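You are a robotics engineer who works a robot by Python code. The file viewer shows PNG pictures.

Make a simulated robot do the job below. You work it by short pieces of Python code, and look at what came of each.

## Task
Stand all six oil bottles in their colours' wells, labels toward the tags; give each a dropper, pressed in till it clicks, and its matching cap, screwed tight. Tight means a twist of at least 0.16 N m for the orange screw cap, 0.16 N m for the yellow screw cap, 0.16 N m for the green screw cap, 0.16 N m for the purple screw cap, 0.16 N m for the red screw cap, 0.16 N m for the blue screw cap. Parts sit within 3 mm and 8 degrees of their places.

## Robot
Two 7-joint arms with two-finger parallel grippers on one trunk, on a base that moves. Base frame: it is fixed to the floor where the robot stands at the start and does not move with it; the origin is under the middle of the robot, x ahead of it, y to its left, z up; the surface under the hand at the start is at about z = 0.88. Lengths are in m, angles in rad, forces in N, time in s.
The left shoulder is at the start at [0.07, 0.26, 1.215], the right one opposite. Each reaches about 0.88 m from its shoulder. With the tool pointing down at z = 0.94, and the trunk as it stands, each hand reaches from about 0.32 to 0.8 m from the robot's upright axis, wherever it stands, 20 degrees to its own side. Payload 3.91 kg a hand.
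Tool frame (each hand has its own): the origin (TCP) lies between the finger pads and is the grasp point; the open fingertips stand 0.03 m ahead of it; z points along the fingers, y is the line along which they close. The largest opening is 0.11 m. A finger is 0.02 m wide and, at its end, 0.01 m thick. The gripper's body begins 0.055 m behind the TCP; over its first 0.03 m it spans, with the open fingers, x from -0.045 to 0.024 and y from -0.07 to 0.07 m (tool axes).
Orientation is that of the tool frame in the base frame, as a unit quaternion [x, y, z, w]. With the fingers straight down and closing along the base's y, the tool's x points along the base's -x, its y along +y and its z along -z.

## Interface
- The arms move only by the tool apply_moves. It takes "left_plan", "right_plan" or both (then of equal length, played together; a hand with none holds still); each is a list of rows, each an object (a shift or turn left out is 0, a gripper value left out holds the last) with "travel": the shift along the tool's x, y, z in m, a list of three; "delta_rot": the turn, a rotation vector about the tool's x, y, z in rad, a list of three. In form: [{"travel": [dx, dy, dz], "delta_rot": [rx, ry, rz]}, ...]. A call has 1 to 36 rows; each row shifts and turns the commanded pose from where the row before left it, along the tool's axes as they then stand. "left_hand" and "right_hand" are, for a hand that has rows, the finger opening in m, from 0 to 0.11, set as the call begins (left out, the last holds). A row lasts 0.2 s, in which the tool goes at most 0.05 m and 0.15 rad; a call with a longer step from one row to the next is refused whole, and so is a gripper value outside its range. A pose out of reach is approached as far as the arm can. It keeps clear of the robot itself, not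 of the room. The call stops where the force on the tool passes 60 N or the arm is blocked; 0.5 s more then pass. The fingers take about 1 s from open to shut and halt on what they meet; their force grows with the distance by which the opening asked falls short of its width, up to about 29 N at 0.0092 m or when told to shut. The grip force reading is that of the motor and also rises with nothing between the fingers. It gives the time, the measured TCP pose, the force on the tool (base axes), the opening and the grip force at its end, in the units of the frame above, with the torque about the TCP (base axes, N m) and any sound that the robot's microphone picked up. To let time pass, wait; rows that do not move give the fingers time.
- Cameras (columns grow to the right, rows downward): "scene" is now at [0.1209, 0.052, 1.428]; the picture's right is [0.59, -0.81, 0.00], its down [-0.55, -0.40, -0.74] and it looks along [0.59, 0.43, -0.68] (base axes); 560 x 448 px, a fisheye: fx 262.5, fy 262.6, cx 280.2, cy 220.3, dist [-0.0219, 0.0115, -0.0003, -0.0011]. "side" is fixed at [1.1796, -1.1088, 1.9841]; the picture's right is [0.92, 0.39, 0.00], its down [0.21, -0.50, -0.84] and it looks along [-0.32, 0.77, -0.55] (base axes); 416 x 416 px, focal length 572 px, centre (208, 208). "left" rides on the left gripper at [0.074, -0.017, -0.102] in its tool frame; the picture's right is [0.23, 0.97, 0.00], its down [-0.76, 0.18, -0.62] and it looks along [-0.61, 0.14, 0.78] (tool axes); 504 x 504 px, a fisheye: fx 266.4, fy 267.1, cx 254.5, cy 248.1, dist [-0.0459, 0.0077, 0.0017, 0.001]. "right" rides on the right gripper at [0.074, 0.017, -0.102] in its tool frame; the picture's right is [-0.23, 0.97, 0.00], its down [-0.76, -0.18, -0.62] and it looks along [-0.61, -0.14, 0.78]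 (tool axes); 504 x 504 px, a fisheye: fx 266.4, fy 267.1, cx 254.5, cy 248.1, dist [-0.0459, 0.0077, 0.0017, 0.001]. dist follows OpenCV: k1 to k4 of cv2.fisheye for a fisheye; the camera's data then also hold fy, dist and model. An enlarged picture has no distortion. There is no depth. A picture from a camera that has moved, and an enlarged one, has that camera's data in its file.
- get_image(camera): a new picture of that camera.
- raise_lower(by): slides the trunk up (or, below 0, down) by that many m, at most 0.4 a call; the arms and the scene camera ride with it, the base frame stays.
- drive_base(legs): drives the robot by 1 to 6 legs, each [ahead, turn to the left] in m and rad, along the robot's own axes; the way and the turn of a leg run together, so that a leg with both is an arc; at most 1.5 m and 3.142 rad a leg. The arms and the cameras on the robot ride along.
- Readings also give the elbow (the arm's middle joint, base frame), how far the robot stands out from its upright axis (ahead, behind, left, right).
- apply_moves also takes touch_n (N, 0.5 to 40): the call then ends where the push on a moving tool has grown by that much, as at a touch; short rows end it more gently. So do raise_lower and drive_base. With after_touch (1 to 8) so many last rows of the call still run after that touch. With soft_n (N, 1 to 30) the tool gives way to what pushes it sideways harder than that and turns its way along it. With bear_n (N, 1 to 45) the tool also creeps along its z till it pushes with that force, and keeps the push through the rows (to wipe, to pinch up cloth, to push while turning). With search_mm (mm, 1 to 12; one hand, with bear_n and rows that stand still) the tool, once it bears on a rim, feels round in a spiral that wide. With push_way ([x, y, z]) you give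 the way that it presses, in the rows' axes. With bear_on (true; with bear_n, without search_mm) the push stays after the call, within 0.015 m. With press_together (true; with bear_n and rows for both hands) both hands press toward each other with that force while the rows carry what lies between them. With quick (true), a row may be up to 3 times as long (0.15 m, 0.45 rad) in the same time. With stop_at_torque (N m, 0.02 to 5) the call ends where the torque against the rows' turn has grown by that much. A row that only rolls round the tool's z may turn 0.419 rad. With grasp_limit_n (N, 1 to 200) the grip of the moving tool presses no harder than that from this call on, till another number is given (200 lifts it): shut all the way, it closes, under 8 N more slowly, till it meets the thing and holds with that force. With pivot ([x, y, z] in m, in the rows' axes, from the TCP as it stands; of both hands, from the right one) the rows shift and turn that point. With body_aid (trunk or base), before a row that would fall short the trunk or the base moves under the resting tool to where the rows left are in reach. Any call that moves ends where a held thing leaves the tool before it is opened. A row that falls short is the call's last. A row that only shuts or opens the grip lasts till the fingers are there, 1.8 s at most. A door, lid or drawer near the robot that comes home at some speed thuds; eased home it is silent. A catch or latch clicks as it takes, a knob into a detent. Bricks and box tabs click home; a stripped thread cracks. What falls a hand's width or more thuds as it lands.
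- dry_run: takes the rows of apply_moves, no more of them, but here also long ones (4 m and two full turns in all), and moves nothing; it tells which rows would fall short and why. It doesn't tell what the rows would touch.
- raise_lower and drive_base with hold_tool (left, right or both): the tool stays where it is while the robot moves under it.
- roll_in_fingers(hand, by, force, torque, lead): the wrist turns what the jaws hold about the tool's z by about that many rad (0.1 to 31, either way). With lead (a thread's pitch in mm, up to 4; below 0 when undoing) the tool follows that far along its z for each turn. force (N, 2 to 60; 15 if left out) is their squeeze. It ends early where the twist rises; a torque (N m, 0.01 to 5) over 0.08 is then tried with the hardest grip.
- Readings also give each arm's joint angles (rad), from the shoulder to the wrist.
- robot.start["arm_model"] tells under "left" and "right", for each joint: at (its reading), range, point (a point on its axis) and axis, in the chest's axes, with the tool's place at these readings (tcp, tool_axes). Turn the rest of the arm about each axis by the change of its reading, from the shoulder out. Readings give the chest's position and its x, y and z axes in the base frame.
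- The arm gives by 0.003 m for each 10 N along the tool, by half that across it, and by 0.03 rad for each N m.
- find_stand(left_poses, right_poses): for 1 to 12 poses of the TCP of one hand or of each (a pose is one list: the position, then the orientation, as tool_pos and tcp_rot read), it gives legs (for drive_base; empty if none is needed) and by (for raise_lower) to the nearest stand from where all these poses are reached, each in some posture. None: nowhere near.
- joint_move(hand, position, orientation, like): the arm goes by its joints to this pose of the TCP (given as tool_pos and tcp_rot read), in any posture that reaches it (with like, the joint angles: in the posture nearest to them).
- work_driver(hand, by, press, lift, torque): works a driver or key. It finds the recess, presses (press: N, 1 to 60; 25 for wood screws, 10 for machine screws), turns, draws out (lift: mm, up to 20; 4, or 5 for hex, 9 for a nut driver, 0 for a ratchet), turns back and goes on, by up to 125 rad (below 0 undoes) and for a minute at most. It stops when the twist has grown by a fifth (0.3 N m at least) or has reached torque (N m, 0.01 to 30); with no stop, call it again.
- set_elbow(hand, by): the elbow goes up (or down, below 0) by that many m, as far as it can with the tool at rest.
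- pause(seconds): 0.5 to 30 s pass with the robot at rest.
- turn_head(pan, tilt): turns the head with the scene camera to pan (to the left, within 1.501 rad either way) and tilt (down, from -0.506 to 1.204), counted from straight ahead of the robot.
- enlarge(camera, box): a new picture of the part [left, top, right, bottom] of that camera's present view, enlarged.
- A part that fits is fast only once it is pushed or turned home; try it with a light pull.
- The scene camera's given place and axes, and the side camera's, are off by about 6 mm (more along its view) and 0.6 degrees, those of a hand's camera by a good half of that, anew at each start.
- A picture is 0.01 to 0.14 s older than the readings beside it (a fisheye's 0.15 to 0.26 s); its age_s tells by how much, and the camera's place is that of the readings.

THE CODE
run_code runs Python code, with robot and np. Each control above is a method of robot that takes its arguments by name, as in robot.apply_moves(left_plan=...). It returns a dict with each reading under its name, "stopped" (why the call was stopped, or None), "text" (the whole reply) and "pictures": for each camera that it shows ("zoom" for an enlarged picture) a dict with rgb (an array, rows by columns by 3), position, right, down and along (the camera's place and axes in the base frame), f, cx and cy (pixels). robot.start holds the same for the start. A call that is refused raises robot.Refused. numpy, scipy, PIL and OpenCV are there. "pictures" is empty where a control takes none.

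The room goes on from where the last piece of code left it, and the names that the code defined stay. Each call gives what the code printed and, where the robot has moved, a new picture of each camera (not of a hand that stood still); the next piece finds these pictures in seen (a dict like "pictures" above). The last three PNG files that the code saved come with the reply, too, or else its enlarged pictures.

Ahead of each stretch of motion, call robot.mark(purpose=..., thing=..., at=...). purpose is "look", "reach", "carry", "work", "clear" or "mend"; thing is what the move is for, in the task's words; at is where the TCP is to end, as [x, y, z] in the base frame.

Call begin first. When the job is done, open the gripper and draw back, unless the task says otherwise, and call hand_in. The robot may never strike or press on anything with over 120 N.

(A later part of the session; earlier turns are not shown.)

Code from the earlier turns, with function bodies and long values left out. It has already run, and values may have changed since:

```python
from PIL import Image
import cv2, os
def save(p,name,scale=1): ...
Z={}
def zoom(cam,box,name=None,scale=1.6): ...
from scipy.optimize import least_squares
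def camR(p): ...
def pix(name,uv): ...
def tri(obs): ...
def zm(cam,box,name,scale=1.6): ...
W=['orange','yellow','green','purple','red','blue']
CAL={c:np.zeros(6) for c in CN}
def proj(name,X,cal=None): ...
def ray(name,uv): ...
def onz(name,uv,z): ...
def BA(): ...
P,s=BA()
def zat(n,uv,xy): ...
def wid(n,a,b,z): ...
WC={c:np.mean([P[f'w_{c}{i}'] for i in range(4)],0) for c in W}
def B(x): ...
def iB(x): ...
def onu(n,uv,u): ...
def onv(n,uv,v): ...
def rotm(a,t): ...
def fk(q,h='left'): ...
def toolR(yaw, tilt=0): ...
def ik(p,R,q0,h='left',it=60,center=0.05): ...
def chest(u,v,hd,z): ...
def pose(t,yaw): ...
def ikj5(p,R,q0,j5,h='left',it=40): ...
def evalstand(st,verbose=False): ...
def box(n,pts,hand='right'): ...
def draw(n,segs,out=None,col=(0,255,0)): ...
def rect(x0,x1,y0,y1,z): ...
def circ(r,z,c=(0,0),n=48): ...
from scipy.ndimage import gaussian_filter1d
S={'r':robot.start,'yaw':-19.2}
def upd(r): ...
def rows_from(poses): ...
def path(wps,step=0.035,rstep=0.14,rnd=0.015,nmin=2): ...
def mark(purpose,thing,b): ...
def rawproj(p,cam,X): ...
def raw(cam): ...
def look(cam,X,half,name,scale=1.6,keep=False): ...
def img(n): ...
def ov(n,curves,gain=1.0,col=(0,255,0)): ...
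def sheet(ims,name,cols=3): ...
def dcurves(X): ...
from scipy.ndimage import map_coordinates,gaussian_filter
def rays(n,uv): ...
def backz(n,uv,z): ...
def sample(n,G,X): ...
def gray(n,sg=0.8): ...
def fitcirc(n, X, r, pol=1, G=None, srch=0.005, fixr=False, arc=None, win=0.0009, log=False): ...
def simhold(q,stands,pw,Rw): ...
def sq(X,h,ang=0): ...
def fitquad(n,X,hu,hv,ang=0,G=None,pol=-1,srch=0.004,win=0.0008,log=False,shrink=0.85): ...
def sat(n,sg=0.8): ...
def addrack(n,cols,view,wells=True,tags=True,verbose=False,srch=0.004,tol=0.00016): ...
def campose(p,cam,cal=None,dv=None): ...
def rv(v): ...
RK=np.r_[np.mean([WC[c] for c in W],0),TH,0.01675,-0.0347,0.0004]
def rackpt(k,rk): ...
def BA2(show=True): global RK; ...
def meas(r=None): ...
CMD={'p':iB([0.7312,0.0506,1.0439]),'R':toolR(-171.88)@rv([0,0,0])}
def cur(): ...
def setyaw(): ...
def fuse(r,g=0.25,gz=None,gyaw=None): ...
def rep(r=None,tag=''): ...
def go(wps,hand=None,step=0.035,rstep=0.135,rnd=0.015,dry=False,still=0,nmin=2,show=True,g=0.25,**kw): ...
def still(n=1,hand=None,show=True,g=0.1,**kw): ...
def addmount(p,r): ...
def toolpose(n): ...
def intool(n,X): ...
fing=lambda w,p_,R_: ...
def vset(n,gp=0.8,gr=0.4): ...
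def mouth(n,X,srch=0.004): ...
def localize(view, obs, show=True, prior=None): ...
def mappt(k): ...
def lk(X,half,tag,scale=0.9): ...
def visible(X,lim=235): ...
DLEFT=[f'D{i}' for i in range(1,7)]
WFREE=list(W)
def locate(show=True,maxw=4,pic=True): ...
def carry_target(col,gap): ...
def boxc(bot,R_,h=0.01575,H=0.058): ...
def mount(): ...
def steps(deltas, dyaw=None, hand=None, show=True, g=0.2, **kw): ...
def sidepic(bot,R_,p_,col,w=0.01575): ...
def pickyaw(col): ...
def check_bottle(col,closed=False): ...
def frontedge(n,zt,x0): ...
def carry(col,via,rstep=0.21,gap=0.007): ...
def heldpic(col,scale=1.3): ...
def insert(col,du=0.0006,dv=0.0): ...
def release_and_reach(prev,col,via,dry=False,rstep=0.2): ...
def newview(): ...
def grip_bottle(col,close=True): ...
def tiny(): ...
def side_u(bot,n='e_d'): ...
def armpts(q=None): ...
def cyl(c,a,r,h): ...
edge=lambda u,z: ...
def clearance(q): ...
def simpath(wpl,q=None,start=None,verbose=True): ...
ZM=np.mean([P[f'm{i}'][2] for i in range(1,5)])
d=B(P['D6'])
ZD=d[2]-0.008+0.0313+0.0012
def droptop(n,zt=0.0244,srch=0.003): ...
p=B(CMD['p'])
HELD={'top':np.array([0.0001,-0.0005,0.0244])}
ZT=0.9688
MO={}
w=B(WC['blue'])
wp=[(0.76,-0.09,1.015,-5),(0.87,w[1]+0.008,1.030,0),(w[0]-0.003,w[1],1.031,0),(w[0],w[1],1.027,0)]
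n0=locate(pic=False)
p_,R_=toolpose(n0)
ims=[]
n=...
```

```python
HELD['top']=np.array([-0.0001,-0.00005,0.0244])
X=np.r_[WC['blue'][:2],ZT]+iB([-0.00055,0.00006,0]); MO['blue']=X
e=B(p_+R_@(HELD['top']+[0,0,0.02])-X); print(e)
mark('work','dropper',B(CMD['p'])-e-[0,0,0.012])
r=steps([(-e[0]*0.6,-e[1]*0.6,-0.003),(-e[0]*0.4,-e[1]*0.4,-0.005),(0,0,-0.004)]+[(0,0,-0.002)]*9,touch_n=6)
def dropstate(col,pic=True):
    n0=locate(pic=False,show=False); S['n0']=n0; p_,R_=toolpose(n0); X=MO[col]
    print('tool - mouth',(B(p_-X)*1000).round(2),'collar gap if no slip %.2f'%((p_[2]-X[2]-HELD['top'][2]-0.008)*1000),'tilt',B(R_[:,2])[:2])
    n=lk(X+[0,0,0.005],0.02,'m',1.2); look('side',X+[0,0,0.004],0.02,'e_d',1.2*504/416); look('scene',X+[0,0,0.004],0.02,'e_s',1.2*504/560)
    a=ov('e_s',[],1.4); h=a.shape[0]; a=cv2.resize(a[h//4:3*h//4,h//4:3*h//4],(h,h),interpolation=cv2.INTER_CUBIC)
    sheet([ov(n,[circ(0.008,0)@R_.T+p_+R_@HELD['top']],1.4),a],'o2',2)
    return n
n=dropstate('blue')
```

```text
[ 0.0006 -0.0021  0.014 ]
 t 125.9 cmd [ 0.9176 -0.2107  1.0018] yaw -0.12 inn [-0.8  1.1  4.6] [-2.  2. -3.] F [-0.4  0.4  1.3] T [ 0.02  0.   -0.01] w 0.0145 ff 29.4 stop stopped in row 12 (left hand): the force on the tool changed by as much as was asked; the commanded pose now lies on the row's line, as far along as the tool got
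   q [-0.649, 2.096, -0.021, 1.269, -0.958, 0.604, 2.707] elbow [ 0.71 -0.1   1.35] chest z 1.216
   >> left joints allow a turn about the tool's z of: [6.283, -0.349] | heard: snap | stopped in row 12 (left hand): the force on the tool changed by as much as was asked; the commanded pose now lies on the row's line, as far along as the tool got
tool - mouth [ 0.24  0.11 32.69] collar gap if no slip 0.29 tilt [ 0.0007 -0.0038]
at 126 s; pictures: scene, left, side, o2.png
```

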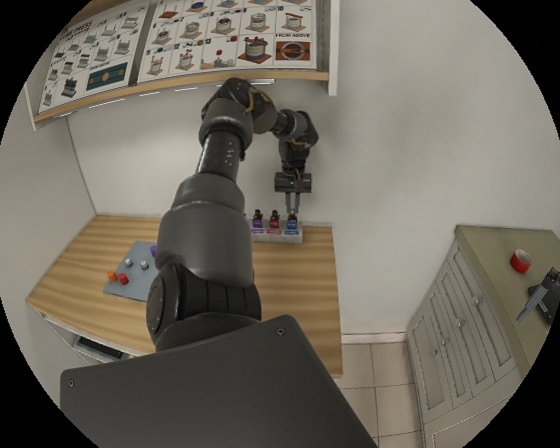

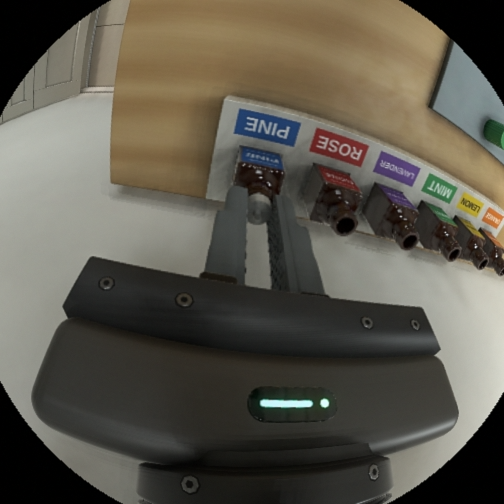

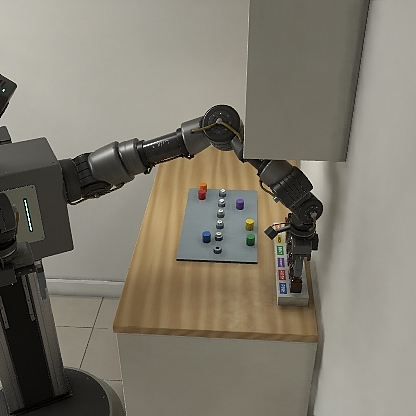

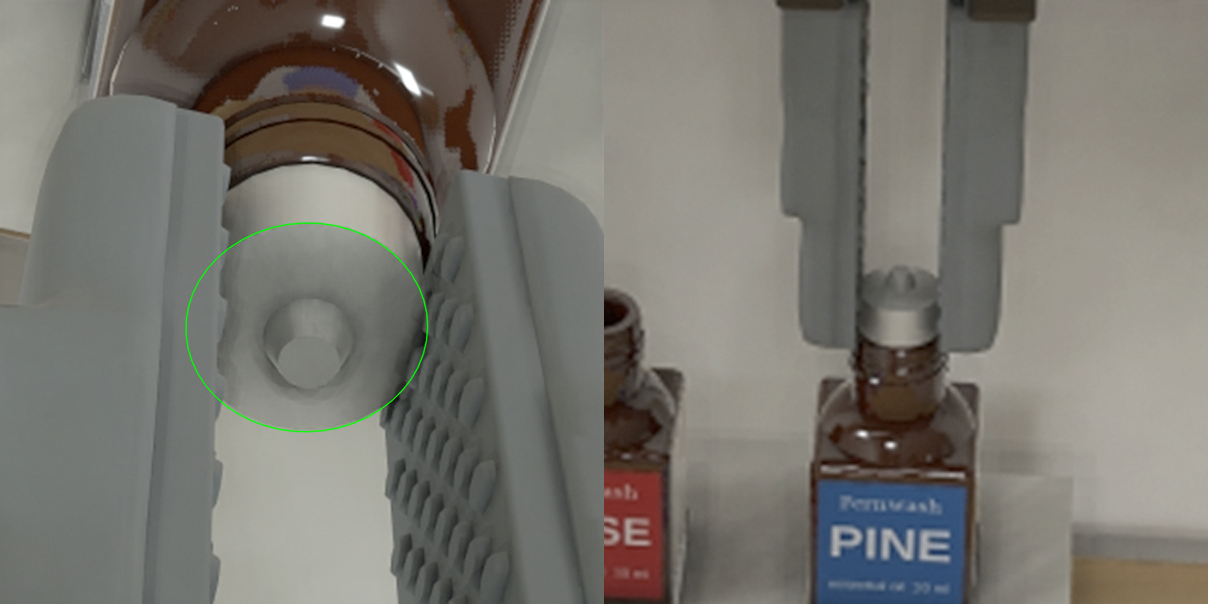

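```python
DROP={'blue':'D6','red':'D5','purple':'D4','green':'D3','yellow':'D2','orange':'D1'}
def fetch_dropper(col,yaw=-10):
    k=DROP[col]; p=B(CMD['p']); d=B(P[k]); w=B(WC[col])
    wp=[(p[0]-0.002,p[1],1.026,0),(0.87,p[1]+0.12*(d[1]-p[1]),1.022,0),(d[0]+0.025,d[1]-0.02,0.975,yaw),(d[0],d[1],0.958,yaw),(d[0],d[1],ZD,yaw)]
    simpath(wp,verbose=False); print('worst',S['worst'].round(3)); assert S['worst'][0]>0.03 and S['worst'][1]>0.009
    mark('clear','dropper',p); still(1,hand=0.028,show=False)
    mark('reach','dropper',wp[-1]); go(wp,step=0.033,rnd=0.012,show=False)
    n0=locate(pic=False,show=False); vset(n0,0.9,0.2); t=intool(n0,P[k]); print('dropper in tool',(t*1000).round(2))
    p_,R_=toolpose(n0); e=B(R_@(t-[0,0,0.0246])); assert np.abs(e).max()<0.004
    r=steps([tuple(e),(0,0,0),(0,0,0)],hand=0.0,show=False); DLEFT.remove(k)
    if r['left_finger_force']<20: r=still(1,show=False)
    newview(); n=lk(CMD['p']-[0,0,0.024],0.02,'d',1.0); a,a2,rr,er=droptop(n,0.0246); print('grip',r['left_gripper_width'],r['left_finger_force'],'top',(a*1000).round(2),round(rr,5),round(er*1000,2))
    HELD['top']=np.array([a[0]-0.0001 if er<0.0001 else 0,0,0.0246])
    assert 0.013<r['left_gripper_width']<0.0165
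    p=B(CMD['p'])
    wp=[(p[0],p[1],p[2]+0.045,yaw),(p[0]+0.3*(w[0]-p[0]),p[1]+0.35*(w[1]-p[1]),1.015,yaw/2),(0.87,w[1]+0.008,1.029,0),(w[0]-0.003,w[1],1.031,0),(w[0],w[1],1.026,0)]
    simpath(wp,verbose=False); assert S['worst'][0]>0.03 and S['worst'][1]>0.009
    mark('carry','dropper',wp[-1]); go(wp,step=0.033,rnd=0.01)
    n0=locate(pic=False,show=False); S['n0']=n0; vset(n0,1.0,0.2); p_,R_=toolpose(n0)
    X=np.r_[WC[col][:2],ZT]; n=lk(X+[0,0,0.007],0.022,'m'+col,1.1); a,rr,e=fitcirc(n,X,0.00625,pol=-1,G=gaussian_filter(Z[n]['rgb'].astype(float)[...,1:].mean(2),1.5),log=True,srch=0.0024,win=0.0006,fixr=True,arc=(60,300))
    print(col,'mouth hand',(B(a-X)*1000).round(2),round(e*1000,2),'side',(B(MO[col]-X)*1000).round(2)); MO[col]=a
    S['im']=ov(n,[circ(rr,a[2],a[:2]),circ(0.008,0)@R_.T+p_+R_@HELD['top']],1.5); Image.fromarray(S['im']).save('o2.png')
    S['e']=B(p_+R_@(HELD['top']+[0,0,0.02])-a); print('offset',(S['e']*1000).round(2))
def press_dropper(col):
    e=S['e']; mark('work','dropper',B(CMD['p'])-e-[0,0,0.012]); k=(e[2]-0.002)/3
    r=steps([(-e[0]*0.6,-e[1]*0.6,-k*0.8),(-e[0]*0.4,-e[1]*0.4,-k*1.2),(0,0,-k)]+[(0,0,-0.002)]*9,touch_n=6)
    n0=locate(pic=False,show=False); S['n0']=n0; p_,R_=toolpose(n0); X=MO[col]; vset(n0,0.8,0.2)
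    gap=p_[2]-X[2]-HELD['top'][2]-0.008; print('tool - mouth',(B(p_-X)*1000).round(2),'collar gap %.2f'%(gap*1000))
    n=lk(X+[0,0,0.005],0.02,'m',1.0); Image.fromarray(ov(n,[circ(0.008,0)@R_.T+p_+R_@HELD['top']],1.4)).save('o1.png')
    return 'snap' in r['text'] and gap<0.001
vset(S['n0'],0.8,0.2)
fetch_dropper('red')
```

```text
vision-cmd mm [ 0.5  0.  -0.3] mrad [-3.5 -1.1 -0.1]
worst [0.267 0.016 0.047]
vision-cmd mm [-0.4 -0.6 -1.4] mrad [ 2.4 -1.4  2.3]
dropper in tool [-0.25  0.53 23.1 ]
grip 0.0142 29.4 top [ 0.26 -1.44 24.6 ] 0.00796 0.03
 t 134.2 cmd [ 0.9183 -0.1523  1.0262] yaw 0.08 inn [-0.2  2.2  0.7] [3. 4. 6.] F [0.6 0.4 0.2] T [ 0.01 -0.03 -0.02] w 0.0141 ff 28.4 stop None
   q [-0.435, 2.072, -0.229, 1.283, -0.997, 0.628, 2.602] elbow [ 0.7  -0.06  1.37] chest z 1.2173
   >> left joints allow a turn about the tool's z of: [6.283, -0.524]
vision-cmd mm [ 0.9 -0.1 -0.9] mrad [0.5 1.3 2.4]
red mouth hand [0.06 0.02 0.  ] 0.03 side [ 0.27 -0.94  0.  ]
offset [ 0.49  0.5  11.9 ]
at 134 s; pictures: scene, left, side, o2.png
```

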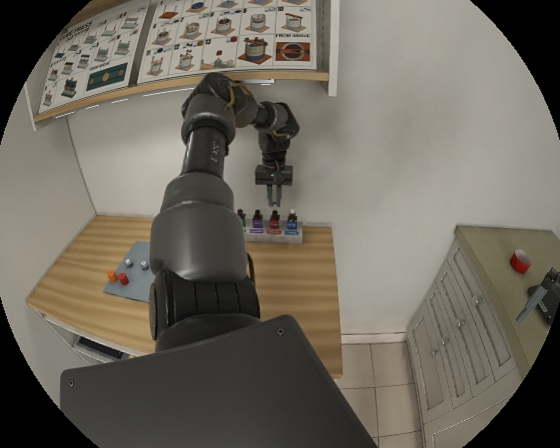

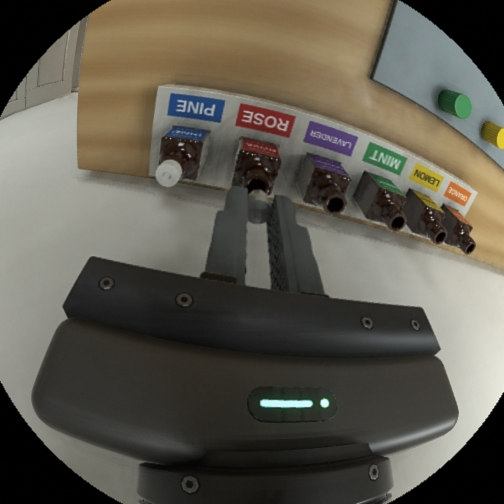

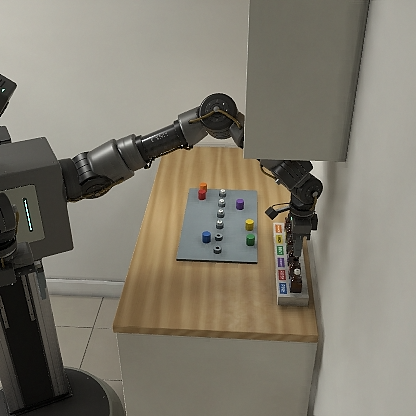

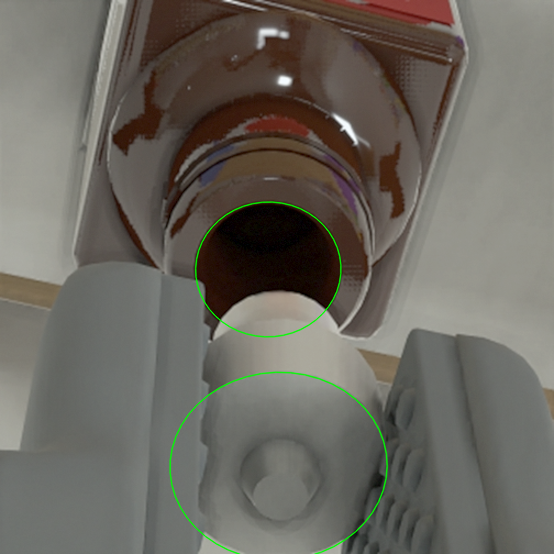

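```python
ZD+=0.0008
if press_dropper('red'): fetch_dropper('purple')
```

```text
t 137.3 cmd [ 0.9186 -0.1529  1.0026] yaw 0.16 inn [-0.3 -0.3  5.2] [3. 4. 4.] F [-0.1 -0.3  0.7] T [-0.01  0.01  0.  ] w 0.0147 ff 29.1 stop stopped in row 12 (left hand): the force on the tool changed by as much as was asked; the commanded pose now lies on the row's line, as far along as the tool got
   q [-0.478, 2.039, -0.201, 1.288, -0.97, 0.59, 2.618] elbow [ 0.7  -0.06  1.35] chest z 1.2173
   >> left joints allow a turn about the tool's z of: [6.283, -0.524] | heard: snap | stopped in row 12 (left hand): the force on the tool changed by as much as was asked; the commanded pose now lies on the row's line, as far along as the tool got
vision-cmd mm [ 0.3 -0.1 -1. ] mrad [1.3 1.3 2. ]
tool - mouth [ 0.49 -0.23 32.8 ] collar gap 0.20
worst [0.225 0.016 0.043]
vision-cmd mm [ 1.6  0.6 -1.4] mrad [-4.3 -2.7  1. ]
dropper in tool [ 1.   -1.07 24.  ]
grip 0.0146 29.5 top [ 3.61 -1.42 24.61] 0.00827 0.12
 t 145.4 cmd [ 0.9181 -0.0945  1.0261] yaw -0.06 inn [-1.1  1.4  0.4] [ 3.  4. -4.] F [-0.2  0.2  0.4] T [ 0.03  0.01 -0.02] w 0.0146 ff 28.9 stop None
   q [-0.251, 2.044, -0.442, 1.292, -0.986, 0.632, 2.501] elbow [ 0.68 -0.03  1.37] chest z 1.217
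   >> left joints allow a turn about the tool's z of: [6.283, -0.698]
vision-cmd mm [-1.  -1.2 -0.6] mrad [ 0.2  2.3 -3.4]
purple mouth hand [-0.54 -0.55  0.  ] 0.03 side [-0.24 -1.68  0.  ]
offset [-0.9  -0.26 12.14]
at 145 s; pictures: scene, left, side, o1.png, o2.png
```

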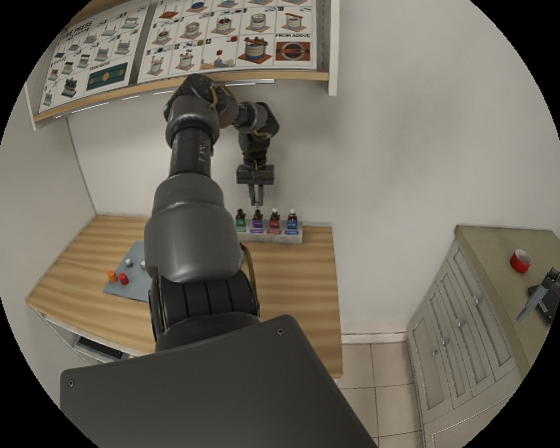

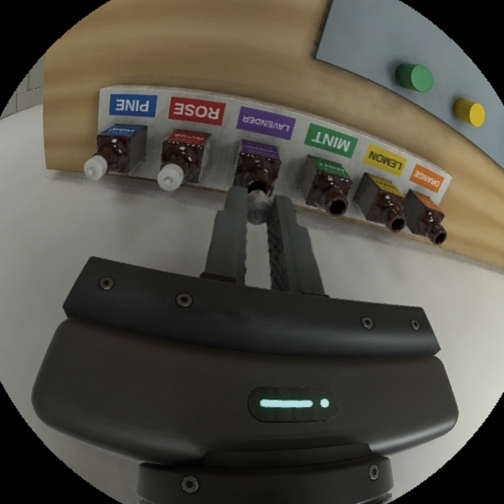

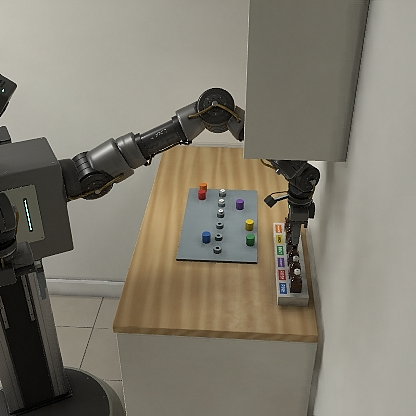

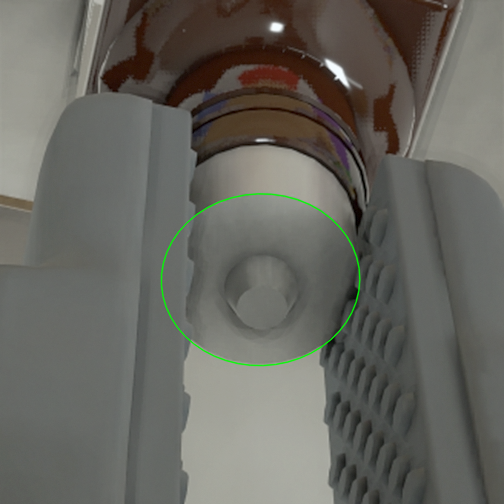

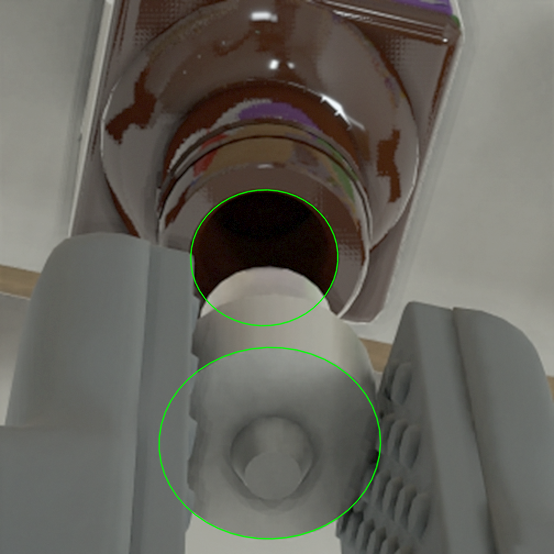

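```python
if press_dropper('purple'): fetch_dropper('green')
os.remove('o1.png')
```

```text
t 148.5 cmd [ 0.9177 -0.0952  1.0019] yaw -0.13 inn [-1.5  1.2  4.5] [ 5.  5. -3.] F [-0.5  1.2  0.4] T [ 0.05 -0.01  0.  ] w 0.0147 ff 28.6 stop stopped in row 12 (left hand): the force on the tool changed by as much as was asked; the commanded pose now lies on the row's line, as far along as the tool got
   q [-0.288, 2.004, -0.417, 1.286, -0.967, 0.593, 2.508] elbow [ 0.69 -0.02  1.35] chest z 1.217
   >> left joints allow a turn about the tool's z of: [6.283, -0.698] | heard: snap | stopped in row 12 (left hand): the force on the tool changed by as much as was asked; the commanded pose now lies on the row's line, as far along as the tool got
vision-cmd mm [ 0.7 -0.4 -0.8] mrad [ 1.2  1.6 -1.9]
tool - mouth [ 0.51 -0.21 32.33] collar gap -0.27
worst [0.205 0.018 0.041]
vision-cmd mm [ 1.2 -1.5 -0.4] mrad [-3.6 -1.8  3.2]
dropper in tool [ 1.06  1.36 25.03]
grip 0.0249 29.0 top [-0.44  0.74 24.6 ] 0.00809 0.02
Traceback (most recent call last):
  File "code59", line 2, in <module>
    if press_dropper('purple'): fetch_dropper('green')
                                ~~~~~~~~~~~~~^^^^^^^^^
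  File "code57", line 15, in fetch_dropper
    assert 0.013<r['left_gripper_width']<0.0165
           ^^^^^^^^^^^^^^^^^^^^^^^^^^^^^^^^^^^^
AssertionError
at 154 s; pictures: scene, left, side, o1.png
```

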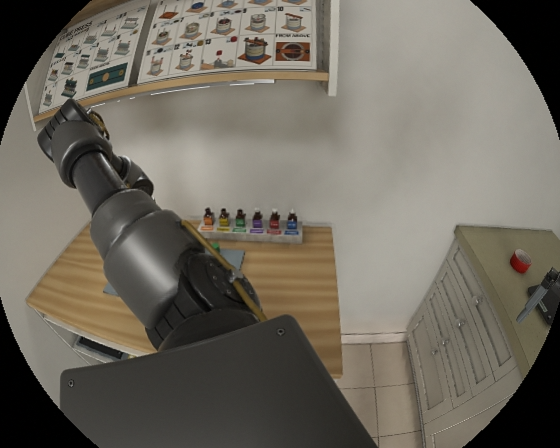

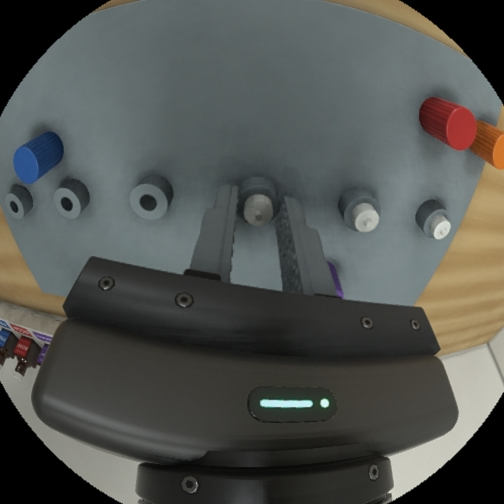

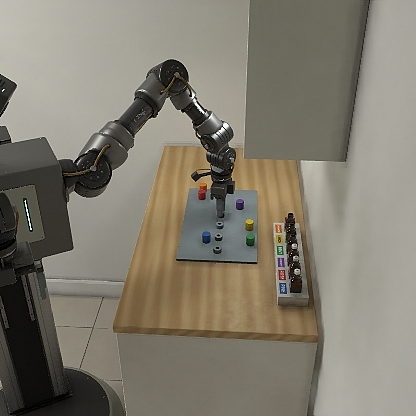

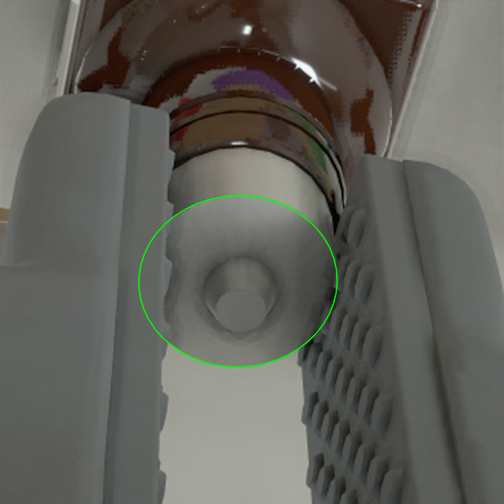

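```python
p=B(CMD['p']); mark('mend','dropper',p+[0,0,0.0016])
r=steps([(0,0,0),(0,0.0004,0.0016)],hand=0.029)
r=steps([(0,0,0)]*3,hand=0.0)
newview(); n=lk(CMD['p']-[0,0,0.024],0.02,'d',1.0); a,a2,rr,er=droptop(n,0.0246); print('top',(a*1000).round(2),(a2*1000).round(2),round(rr,5),round(er*1000,2))
p_,R_=toolpose(n); Image.fromarray(ov(n,[circ(rr,0)@R_.T+p_+R_@a],1.4)).save('o1.png')
```

```text
t 154.8 cmd [0.6924 0.1786 0.9332] yaw -9.92 inn [-1.   0.7 -1.2] [-2.  1. -3.] F [ 0.3 -0.2  0. ] T [ 0.03 -0.01  0.04] w 0.0292 ff 0.0 stop None
   q [0.775, 2.323, -1.902, 1.822, -0.541, 0.298, 2.032] elbow [0.53 0.16 1.38] chest z 1.2175
   >> left joints allow a turn about the tool's z of: [5.411, -1.047]
 t 156.0 cmd [0.6923 0.1786 0.9329] yaw -9.95 inn [-0.7  0.3 -1.2] [-4.  1. -3.] F [-1.  -0.9 -0.6] T [-0.04 -0.01 -0.01] w 0.0143 ff 29.4 stop None
   q [0.775, 2.321, -1.902, 1.82, -0.541, 0.3, 2.032] elbow [0.53 0.16 1.38] chest z 1.2175
   >> left joints allow a turn about the tool's z of: [5.411, -1.047]
top [ 3.66 -1.64 24.6 ] [ 6.51 -2.38 19.44] 0.00834 0.1
at 156 s; pictures: scene, left, side, o1.png
```

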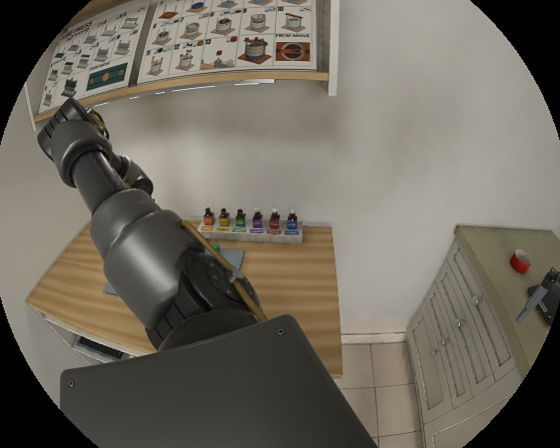

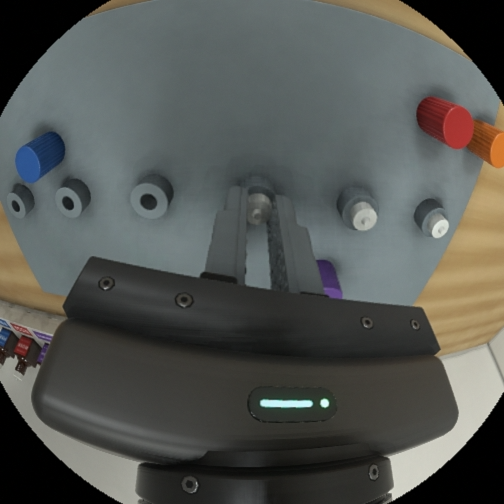

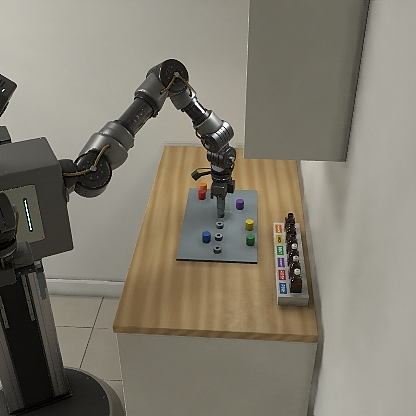

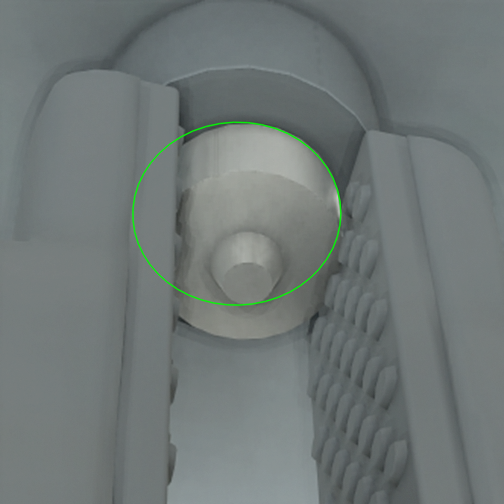

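```python
def fitcyl(n,t0,r=0.008,H=0.008,span=50,srch=0.003,G=None,fixz=False,arcs=None,win=0.0006):
    # cylinder along the tool's z, top centre near t0 (tool frame)
    p_,R_=toolpose(n); G=np.log(gray(n)+5) if G is None else G; o=intool(n,campose(Z[n],'left')[0])
    a0=np.radians(np.linspace(-span,span,31)-10); arcs=arcs or [(0,0),(np.pi,0),(0,H)]
    A=np.concatenate([a0+x for x,_ in arcs]); dz=np.concatenate([0*a0+h for _,h in arcs]); e=np.c_[np.cos(A),np.sin(A),0*A]; off=np.c_[0*A,0*A,dz]
    sm=lambda X:sample(n,G,X@R_.T+p_)
    g=np.arange(-srch,srch+1e-9,0.00025); dd=np.array([(i,j,0) for i in g for j in g]); t0=np.array(t0,float)
    sc=np.sqrt(np.abs(sm(t0+dd[:,None]+off+e*(r-0.0003))-sm(t0+dd[:,None]+off+e*(r+0.0003)))).sum(1); c=t0+dd[sc.argmax()]
    for it in range(3):
        t=np.linspace(-win,win,31); d=np.abs(np.gradient(gaussian_filter1d(sm(c+off[:,None]+e[:,None]*(r+t)[None,:,None]),1.5,axis=1),axis=1)); k=d.argmax(1)
        w=np.minimum(d.max(1)/np.median(d.max(1)),1)*((k>0)&(k<30)); D=c+off+e*(r+t[k])[:,None]-o
        def f(x):
            z=(t0[2] if fixz else x[2])+dz; q=o+D*((z-o[2])/D[:,2])[:,None]; return np.r_[w*(np.hypot(q[:,0]-x[0],q[:,1]-x[1])-r),(x[2]-t0[2])*0.02]
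        s=least_squares(f,c,loss='cauchy',f_scale=0.00006,x_scale=0.001); c=s.x.copy()
        if fixz: c[2]=t0[2]
    return c,float(np.median(np.abs(s.fun)))
print(fitcyl(n,[0,0,0.0246]))
for m in [k for k in Z if k.endswith('_d') and k[0]=='v' or k.endswith('_m')][-12:]: c_,e_=fitcyl(m,[0,0,0.0246]); print(m,(c_*1000).round(2),round(e_*1000,3))
def carry_dropper(col,yaw=-10):
    p=B(CMD['p']); w=B(WC[col])
    wp=[(p[0],p[1],p[2]+0.045,yaw),(p[0]+0.3*(w[0]-p[0]),p[1]+0.35*(w[1]-p[1]),1.015,yaw/2),(0.87,w[1]+0.008,1.029,0),(w[0]-0.003,w[1],1.031,0),(w[0],w[1],1.026,0)]
    simpath(wp,verbose=False); assert S['worst'][0]>0.03 and S['worst'][1]>0.009
    mark('carry','dropper',wp[-1]); go(wp,step=0.033,rnd=0.01)
    n0=locate(pic=False,show=False); S['n0']=n0; vset(n0,1.0,0.2); p_,R_=toolpose(n0)
    X=np.r_[WC[col][:2],ZT]; n=lk(X+[0,0,0.012],0.024,'m'+col,1.1); a,rr,e=fitcirc(n,X,0.00625,pol=-1,G=gaussian_filter(Z[n]['rgb'].astype(float)[...,1:].mean(2),1.5),log=True,srch=0.0024,win=0.0006,fixr=True,arc=(60,300))
    print(col,'mouth hand',(B(a-X)*1000).round(2),round(e*1000,2),'side',(B(MO[col]-X)*1000).round(2)); MO[col]=a
    print('held now',fitcyl(n,HELD['top'],fixz=True,srch=0.001),'used',HELD['top'])
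    Image.fromarray(ov(n,[circ(rr,a[2],a[:2]),circ(0.008,0)@R_.T+p_+R_@HELD['top']],1.5)).save('o2.png')
    S['e']=B(p_+R_@(HELD['top']+[0,0,0.02])-a); print('offset',(S['e']*1000).round(2))
c_,e_=fitcyl(n,[0,0,0.0246]); HELD['top']=np.array([c_[0],0,c_[2]])
if e_<0.00006 and abs(c_[2]-0.025)<0.0015: carry_dropper('green')
```

```text
(array([-0.0004,  0.0002,  0.0255]), 9.691367950368649e-06)
v28_d [-0.6  -0.38 25.12] 0.005
v29_d [-0.41 -0.37 25.23] 0.024
v30_d [-0.61  0.15 25.44] 0.028
v32_m [-0.22  0.08 24.75] 0.028
v34_d [-0.09 -1.36 25.22] 0.023
v36_m [ 0.19  0.08 24.86] 0.034
v38_d [-0.02  0.12 24.73] 0.02
v40_m [ 0.08  0.1  24.55] 0.008
v42_d [ 0.22  0.55 23.44] 0.016
v43_d [-0.38  0.17 25.55] 0.01
 t 159.3 cmd [ 0.9182 -0.0365  1.0259] yaw -0.06 inn [-0.6  1.3 -0.5] [-6.  3. -4.] F [-0.2 -0.5  0. ] T [ 0.02 -0.02  0.01] w 0.0143 ff 29.1 stop None
   q [-0.096, 2.035, -0.668, 1.258, -0.942, 0.668, 2.405] elbow [ 0.67 -0.    1.37] chest z 1.2154
   >> left joints allow a turn about the tool's z of: [6.283, -0.873]
vision-cmd mm [-0.6  0.4 -0.9] mrad [-3.   1.  -0.9]
green mouth hand [-0.65  0.46  0.  ] 0.03 side [-0.59 -0.79  0.  ]
held now (array([-0.0004,  0.0001,  0.0255]), 3.359853107548325e-05) used [-0.0004  0.      0.0255]
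offset [ 0.23  0.09 10.6 ]
at 159 s; pictures: scene, left, side, o2.png
```

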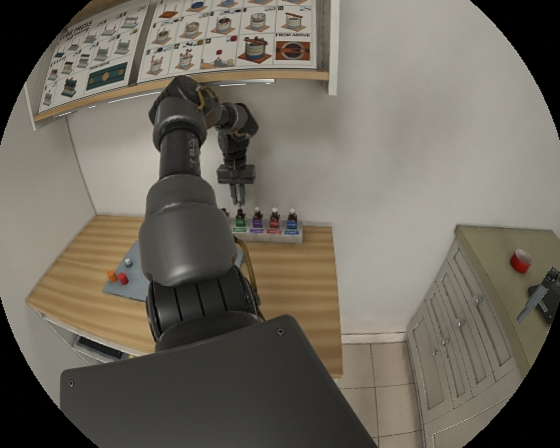

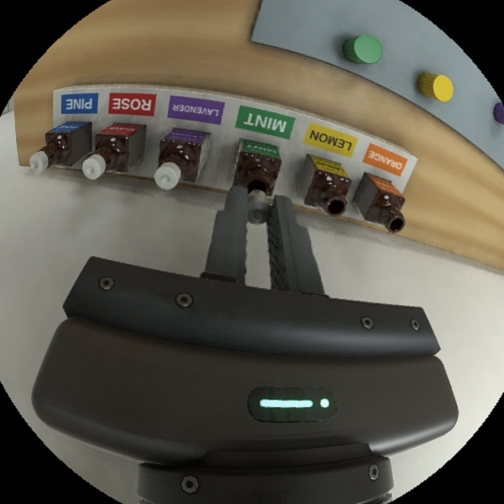

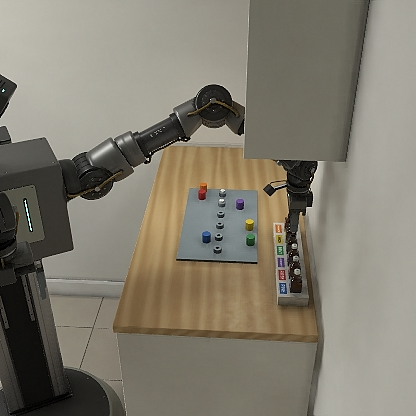

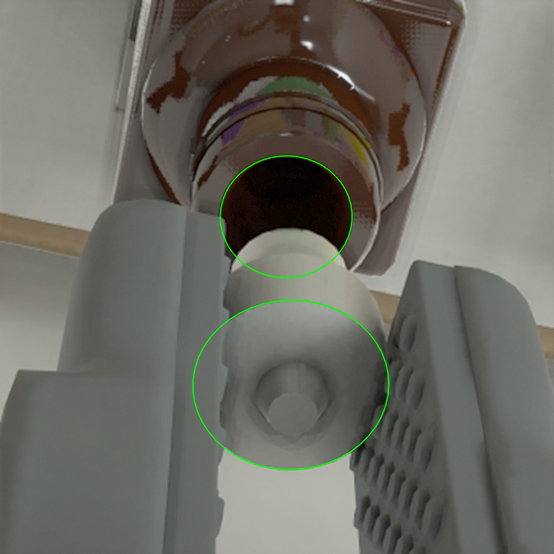

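```python
def fetch_dropper(col,yaw=-10):
    k=DROP[col]; p=B(CMD['p']); d=B(P[k]); w=B(WC[col])
    wp=[(p[0]-0.002,p[1],1.026,0),(0.87,p[1]+0.12*(d[1]-p[1]),1.022,0),(d[0]+0.025,d[1]-0.02,0.975,yaw),(d[0],d[1],0.958,yaw),(d[0],d[1],ZD+0.001,yaw)]
    simpath(wp,verbose=False); print('worst',S['worst'].round(3)); assert S['worst'][0]>0.03 and S['worst'][1]>0.009
    mark('clear','dropper',p); still(1,hand=0.028,show=False)
    mark('reach','dropper',wp[-1]); go(wp,step=0.033,rnd=0.012,show=False)
    newview(); n=lk(CMD['p']-[0,0,0.025],0.02,'d',1.0); t,er=fitcyl(n,[0,0,0.0255]); print('dropper in tool',(t*1000).round(2),round(er*1000,3)); assert er<0.00005
    p_,R_=toolpose(n); e=B(R_@(t-[0,0,0.0252])); assert np.abs(e).max()<0.004
    CMD['p']=CMD['p']+0.8*(P[k]-R_@t-CMD['p'])
    r=steps([tuple(e),(0,0,0),(0,0,0)],hand=0.0,show=False); DLEFT.remove(k)
    if r['left_finger_force']<20: r=still(1,show=False)
    newview(); n=lk(CMD['p']-[0,0,0.025],0.02,'d',1.0); t,er=fitcyl(n,[0,0,0.0252]); print('grip',r['left_gripper_width'],r['left_finger_force'],'top',(t*1000).round(2),round(er*1000,3))
    HELD['top']=np.array([t[0],0.0001,t[2]]); assert 0.013<r['left_gripper_width']<0.0165 and er<0.00006
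    carry_dropper(col,yaw)
if press_dropper('green'): fetch_dropper('yellow')
```

```text
t 162.1 cmd [ 0.9173 -0.0361  0.999 ] yaw -0.11 inn [-0.6  0.5  3.4] [-4.  1. -3.] F [-1.  -0.3  5.5] T [ 0.    0.07 -0.02] w 0.0143 ff 29.3 stop None
   q [-0.103, 1.991, -0.661, 1.258, -0.93, 0.625, 2.412] elbow [0.68 0.   1.35] chest z 1.2154
   >> left joints allow a turn about the tool's z of: [6.283, -0.873] | heard: snap
vision-cmd mm [ 0.6 -0.5  3.2] mrad [-2.  -2.1 -1. ]
tool - mouth [ 0.18 -0.2  33.38] collar gap -0.17
worst [0.216 0.022 0.041]
dropper in tool [ 0.9   1.07 24.08] 0.008
grip 0.0142 29.5 top [ 0.11  0.1  25.1 ] 0.021
 t 171.0 cmd [0.9179 0.0215 1.026 ] yaw -0.01 inn [-1.7  1.5 -0.1] [ 7.  3. -0.] F [0.4 0.4 0.8] T [0.04 0.01 0.01] w 0.0142 ff 29.0 stop None
   q [-0.007, 2.035, -0.866, 1.201, -0.887, 0.724, 2.32] elbow [0.67 0.02 1.36] chest z 1.2151
   >> left joints allow a turn about the tool's z of: [6.283, -1.047]
vision-cmd mm [-0.7  0.5 -2.2] mrad [ 4.6  1.5 -0.6]
yellow mouth hand [-0.59  0.29  0.  ] 0.03 side [-0.3   0.13  0.  ]
held now (array([0.0001, 0.0001, 0.0251]), 2.786762519831528e-05) used [0.0001 0.0001 0.0251]
offset [-0.76  0.93  9.84]
at 171 s; pictures: scene, left, side, o1.png, o2.png
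```

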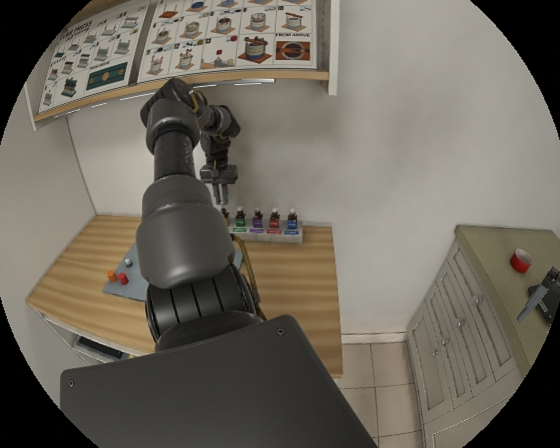

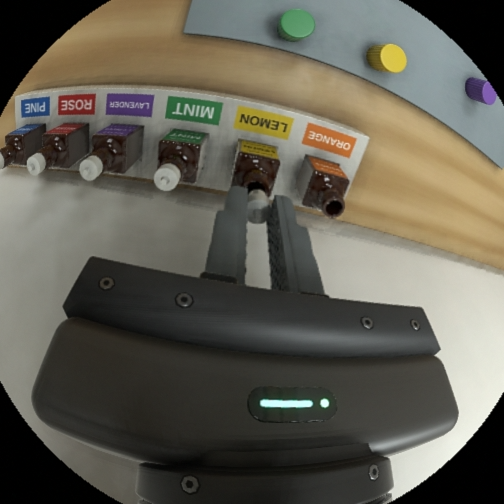

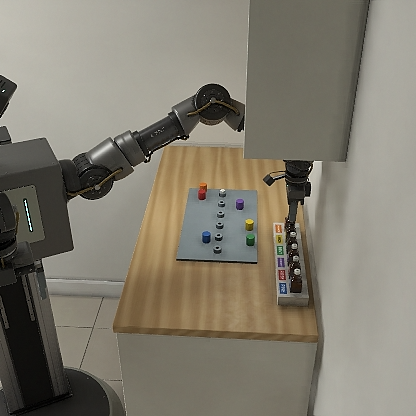

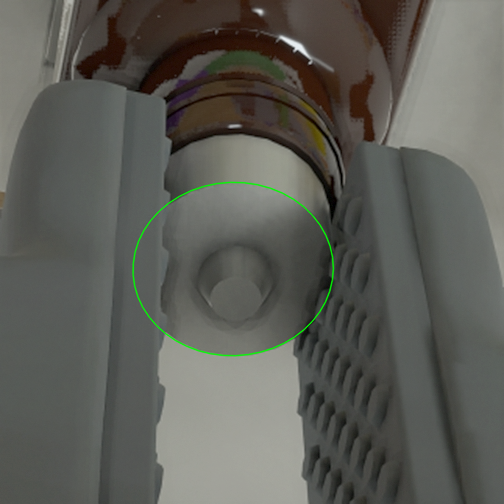

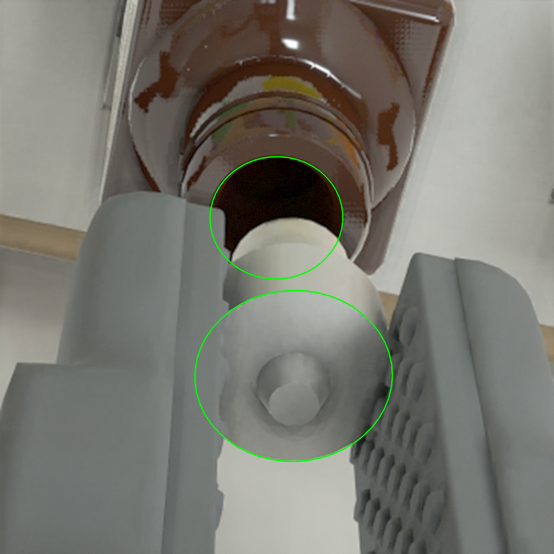

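```python
def press_dropper(col):
    e=S['e']; mark('work','dropper',B(CMD['p'])-e-[0,0,0.012]); k=(e[2]-0.002)/3
    r=steps([(-e[0]*0.6,-e[1]*0.6,-k*0.8),(-e[0]*0.4,-e[1]*0.4,-k*1.2),(0,0,-k)]+[(0,0,-0.002)]*11,touch_n=6)
    n0=locate(pic=False,show=False); S['n0']=n0; p_,R_=toolpose(n0); X=MO[col]; vset(n0,0.8,0.2)
    gap=p_[2]-X[2]-HELD['top'][2]-0.008; print('tool - mouth',(B(p_-X)*1000).round(2),'collar gap %.2f'%(gap*1000))
    return 'snap' in r['text'] and gap<0.001
if press_dropper('yellow'): fetch_dropper('orange')
```

```text
t 174.3 cmd [0.9178 0.0211 1.0029] yaw -0.04 inn [-0.6 -0.1  9. ] [ 2.  2. -2.] F [-0.5  0.3 -0.6] T [ 0.01 -0.03  0.01] w 0.0142 ff 28.8 stop stopped in row 14 (left hand): the force on the tool changed by as much as was asked; the commanded pose now lies on the row's line, as far along as the tool got
   q [0.005, 1.99, -0.869, 1.194, -0.876, 0.688, 2.321] elbow [0.67 0.02 1.35] chest z 1.215
   >> left joints allow a turn about the tool's z of: [6.283, -1.047] | heard: snap | stopped in row 14 (left hand): the force on the tool changed by as much as was asked; the commanded pose now lies on the row's line, as far along as the tool got
vision-cmd mm [ 1.1 -0.2 -1.5] mrad [-1.1 -0.9 -0.6]
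tool - mouth [ 1.22 -0.57 32.59] collar gap -0.51
worst [0.256 0.026 0.041]
dropper in tool [ 0.9   1.46 25.62] 0.009
grip 0.0144 29.7 top [-0.29  0.05 24.61] 0.018
 t 182.6 cmd [0.9179 0.0794 1.0263] yaw -0.01 inn [-1.6  1.1  1.2] [ 0.  0. -0.] F [-0.4  0.6 -0.2] T [-0.04 -0.01  0.03] w 0.0144 ff 29.1 stop None
   q [0.068, 2.018, -1.047, 1.094, -0.831, 0.812, 2.222] elbow [0.67 0.03 1.36] chest z 1.2153
   >> left joints allow a turn about the tool's z of: [6.283, -1.222]
vision-cmd mm [-0.3 -0.3 -0.5] mrad [-0.1  0.2 -0.7]
orange mouth hand [-0.18 -0.55  0.  ] 0.03 side [ 0.08 -0.53  0.  ]
held now (array([-0.0003,  0.0001,  0.0246]), 3.588751605021653e-05) used [-0.0003  0.0001  0.0246]
offset [-0.19  0.67 12.42]
at 183 s; pictures: scene, left, side, o2.png
```

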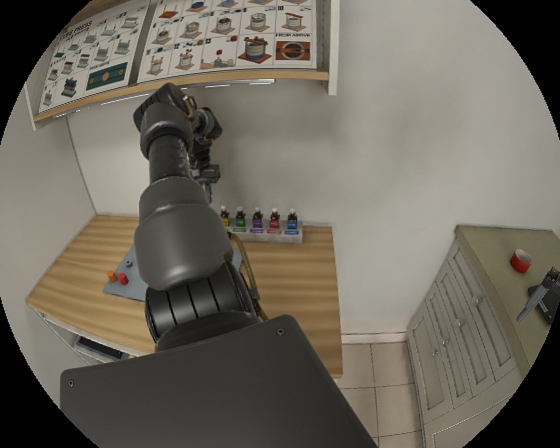

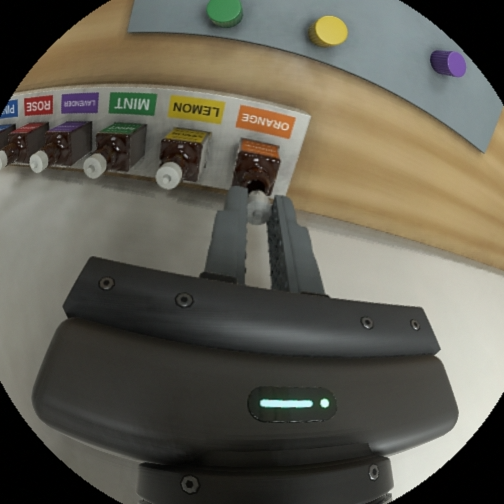

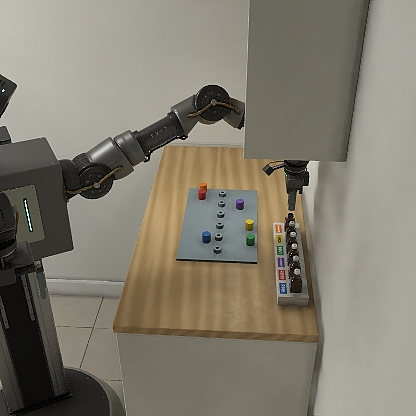

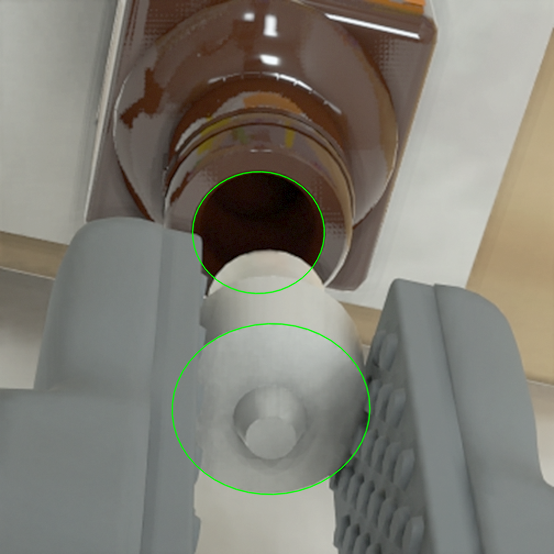

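```python
print(press_dropper('orange'))
fc,res=tri([('g3',(629,549)),('d5',(81,689))]); print('cupboard front corner',B(fc),res,'back corner',B(onz('d5',(529,704),fc[2])),onv('d5',(529,704),B(fc)[1]))
ims=[]
def colmask(n,col):
    a=Z[n]['rgb'].astype(float); return gaussian_filter(a.mean(2),0.8)
for c in W:
    X=P['c_'+c]; look('side',X-[0,0,0.012],0.028,'cs_'+c,0.75); ims.append(ov('cs_'+c,[circ(0.013,X[2],X[:2]),circ(0.013,ZM,X[:2])],1.3)); print(c,B(X))
sheet(ims,'o1',6)
n=lk(P['c_yellow']-[0,0,0.01],0.03,'cy',1.0); X=P['c_yellow']; a=ov(n,[circ(0.013,X[2],X[:2]),circ(0.013,ZM,X[:2])],1.2)
n=lk(np.r_[WC['yellow'][:2],ZT],0.022,'cy2',1.0); look('side',np.r_[WC['blue'][:2],ZT-0.005],0.02,'e_d',504/416)
sheet([a,ov(n,[],1.6),ov('e_d',[],1.6)],'o2',3)
```

```text
t 185.8 cmd [0.9176 0.0786 1.0018] yaw -0.01 inn [-1.   0.7  8.4] [-2.  2. -0.] F [-0.  -0.9  1.2] T [-0.02  0.01 -0.02] w 0.0144 ff 28.3 stop stopped in row 13 (left hand): the force on the tool changed by as much as was asked; the commanded pose now lies on the row's line, as far along as the tool got
   q [0.084, 1.972, -1.052, 1.089, -0.824, 0.77, 2.225] elbow [0.67 0.04 1.34] chest z 1.2152
   >> left joints allow a turn about the tool's z of: [6.283, -1.222] | heard: snap | stopped in row 13 (left hand): the force on the tool changed by as much as was asked; the commanded pose now lies on the row's line, as far along as the tool got
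vision-cmd mm [ 0.6 -0.1 -0.5] mrad [ 0.4  0.2 -0.6]
tool - mouth [ 0.12 -0.05 32.47] collar gap -0.14
True
cupboard front corner [ 0.758  -0.2992  1.3684] [np.float64(0.3), np.float64(0.3)] back corner [ 0.9871 -0.3014  1.3684] [ 0.9876 -0.2992  1.3672]
orange [0.6224 0.3359 0.9148]
yellow [0.7904 0.1094 0.9148]
green [0.7934 0.0255 0.9148]
purple [0.7569 0.2322 0.9148]
red [0.6211 0.2876 0.9148]
blue [0.6532 0.033  0.9148]
at 186 s; pictures: scene, left, side, o1.png, o2.png
```

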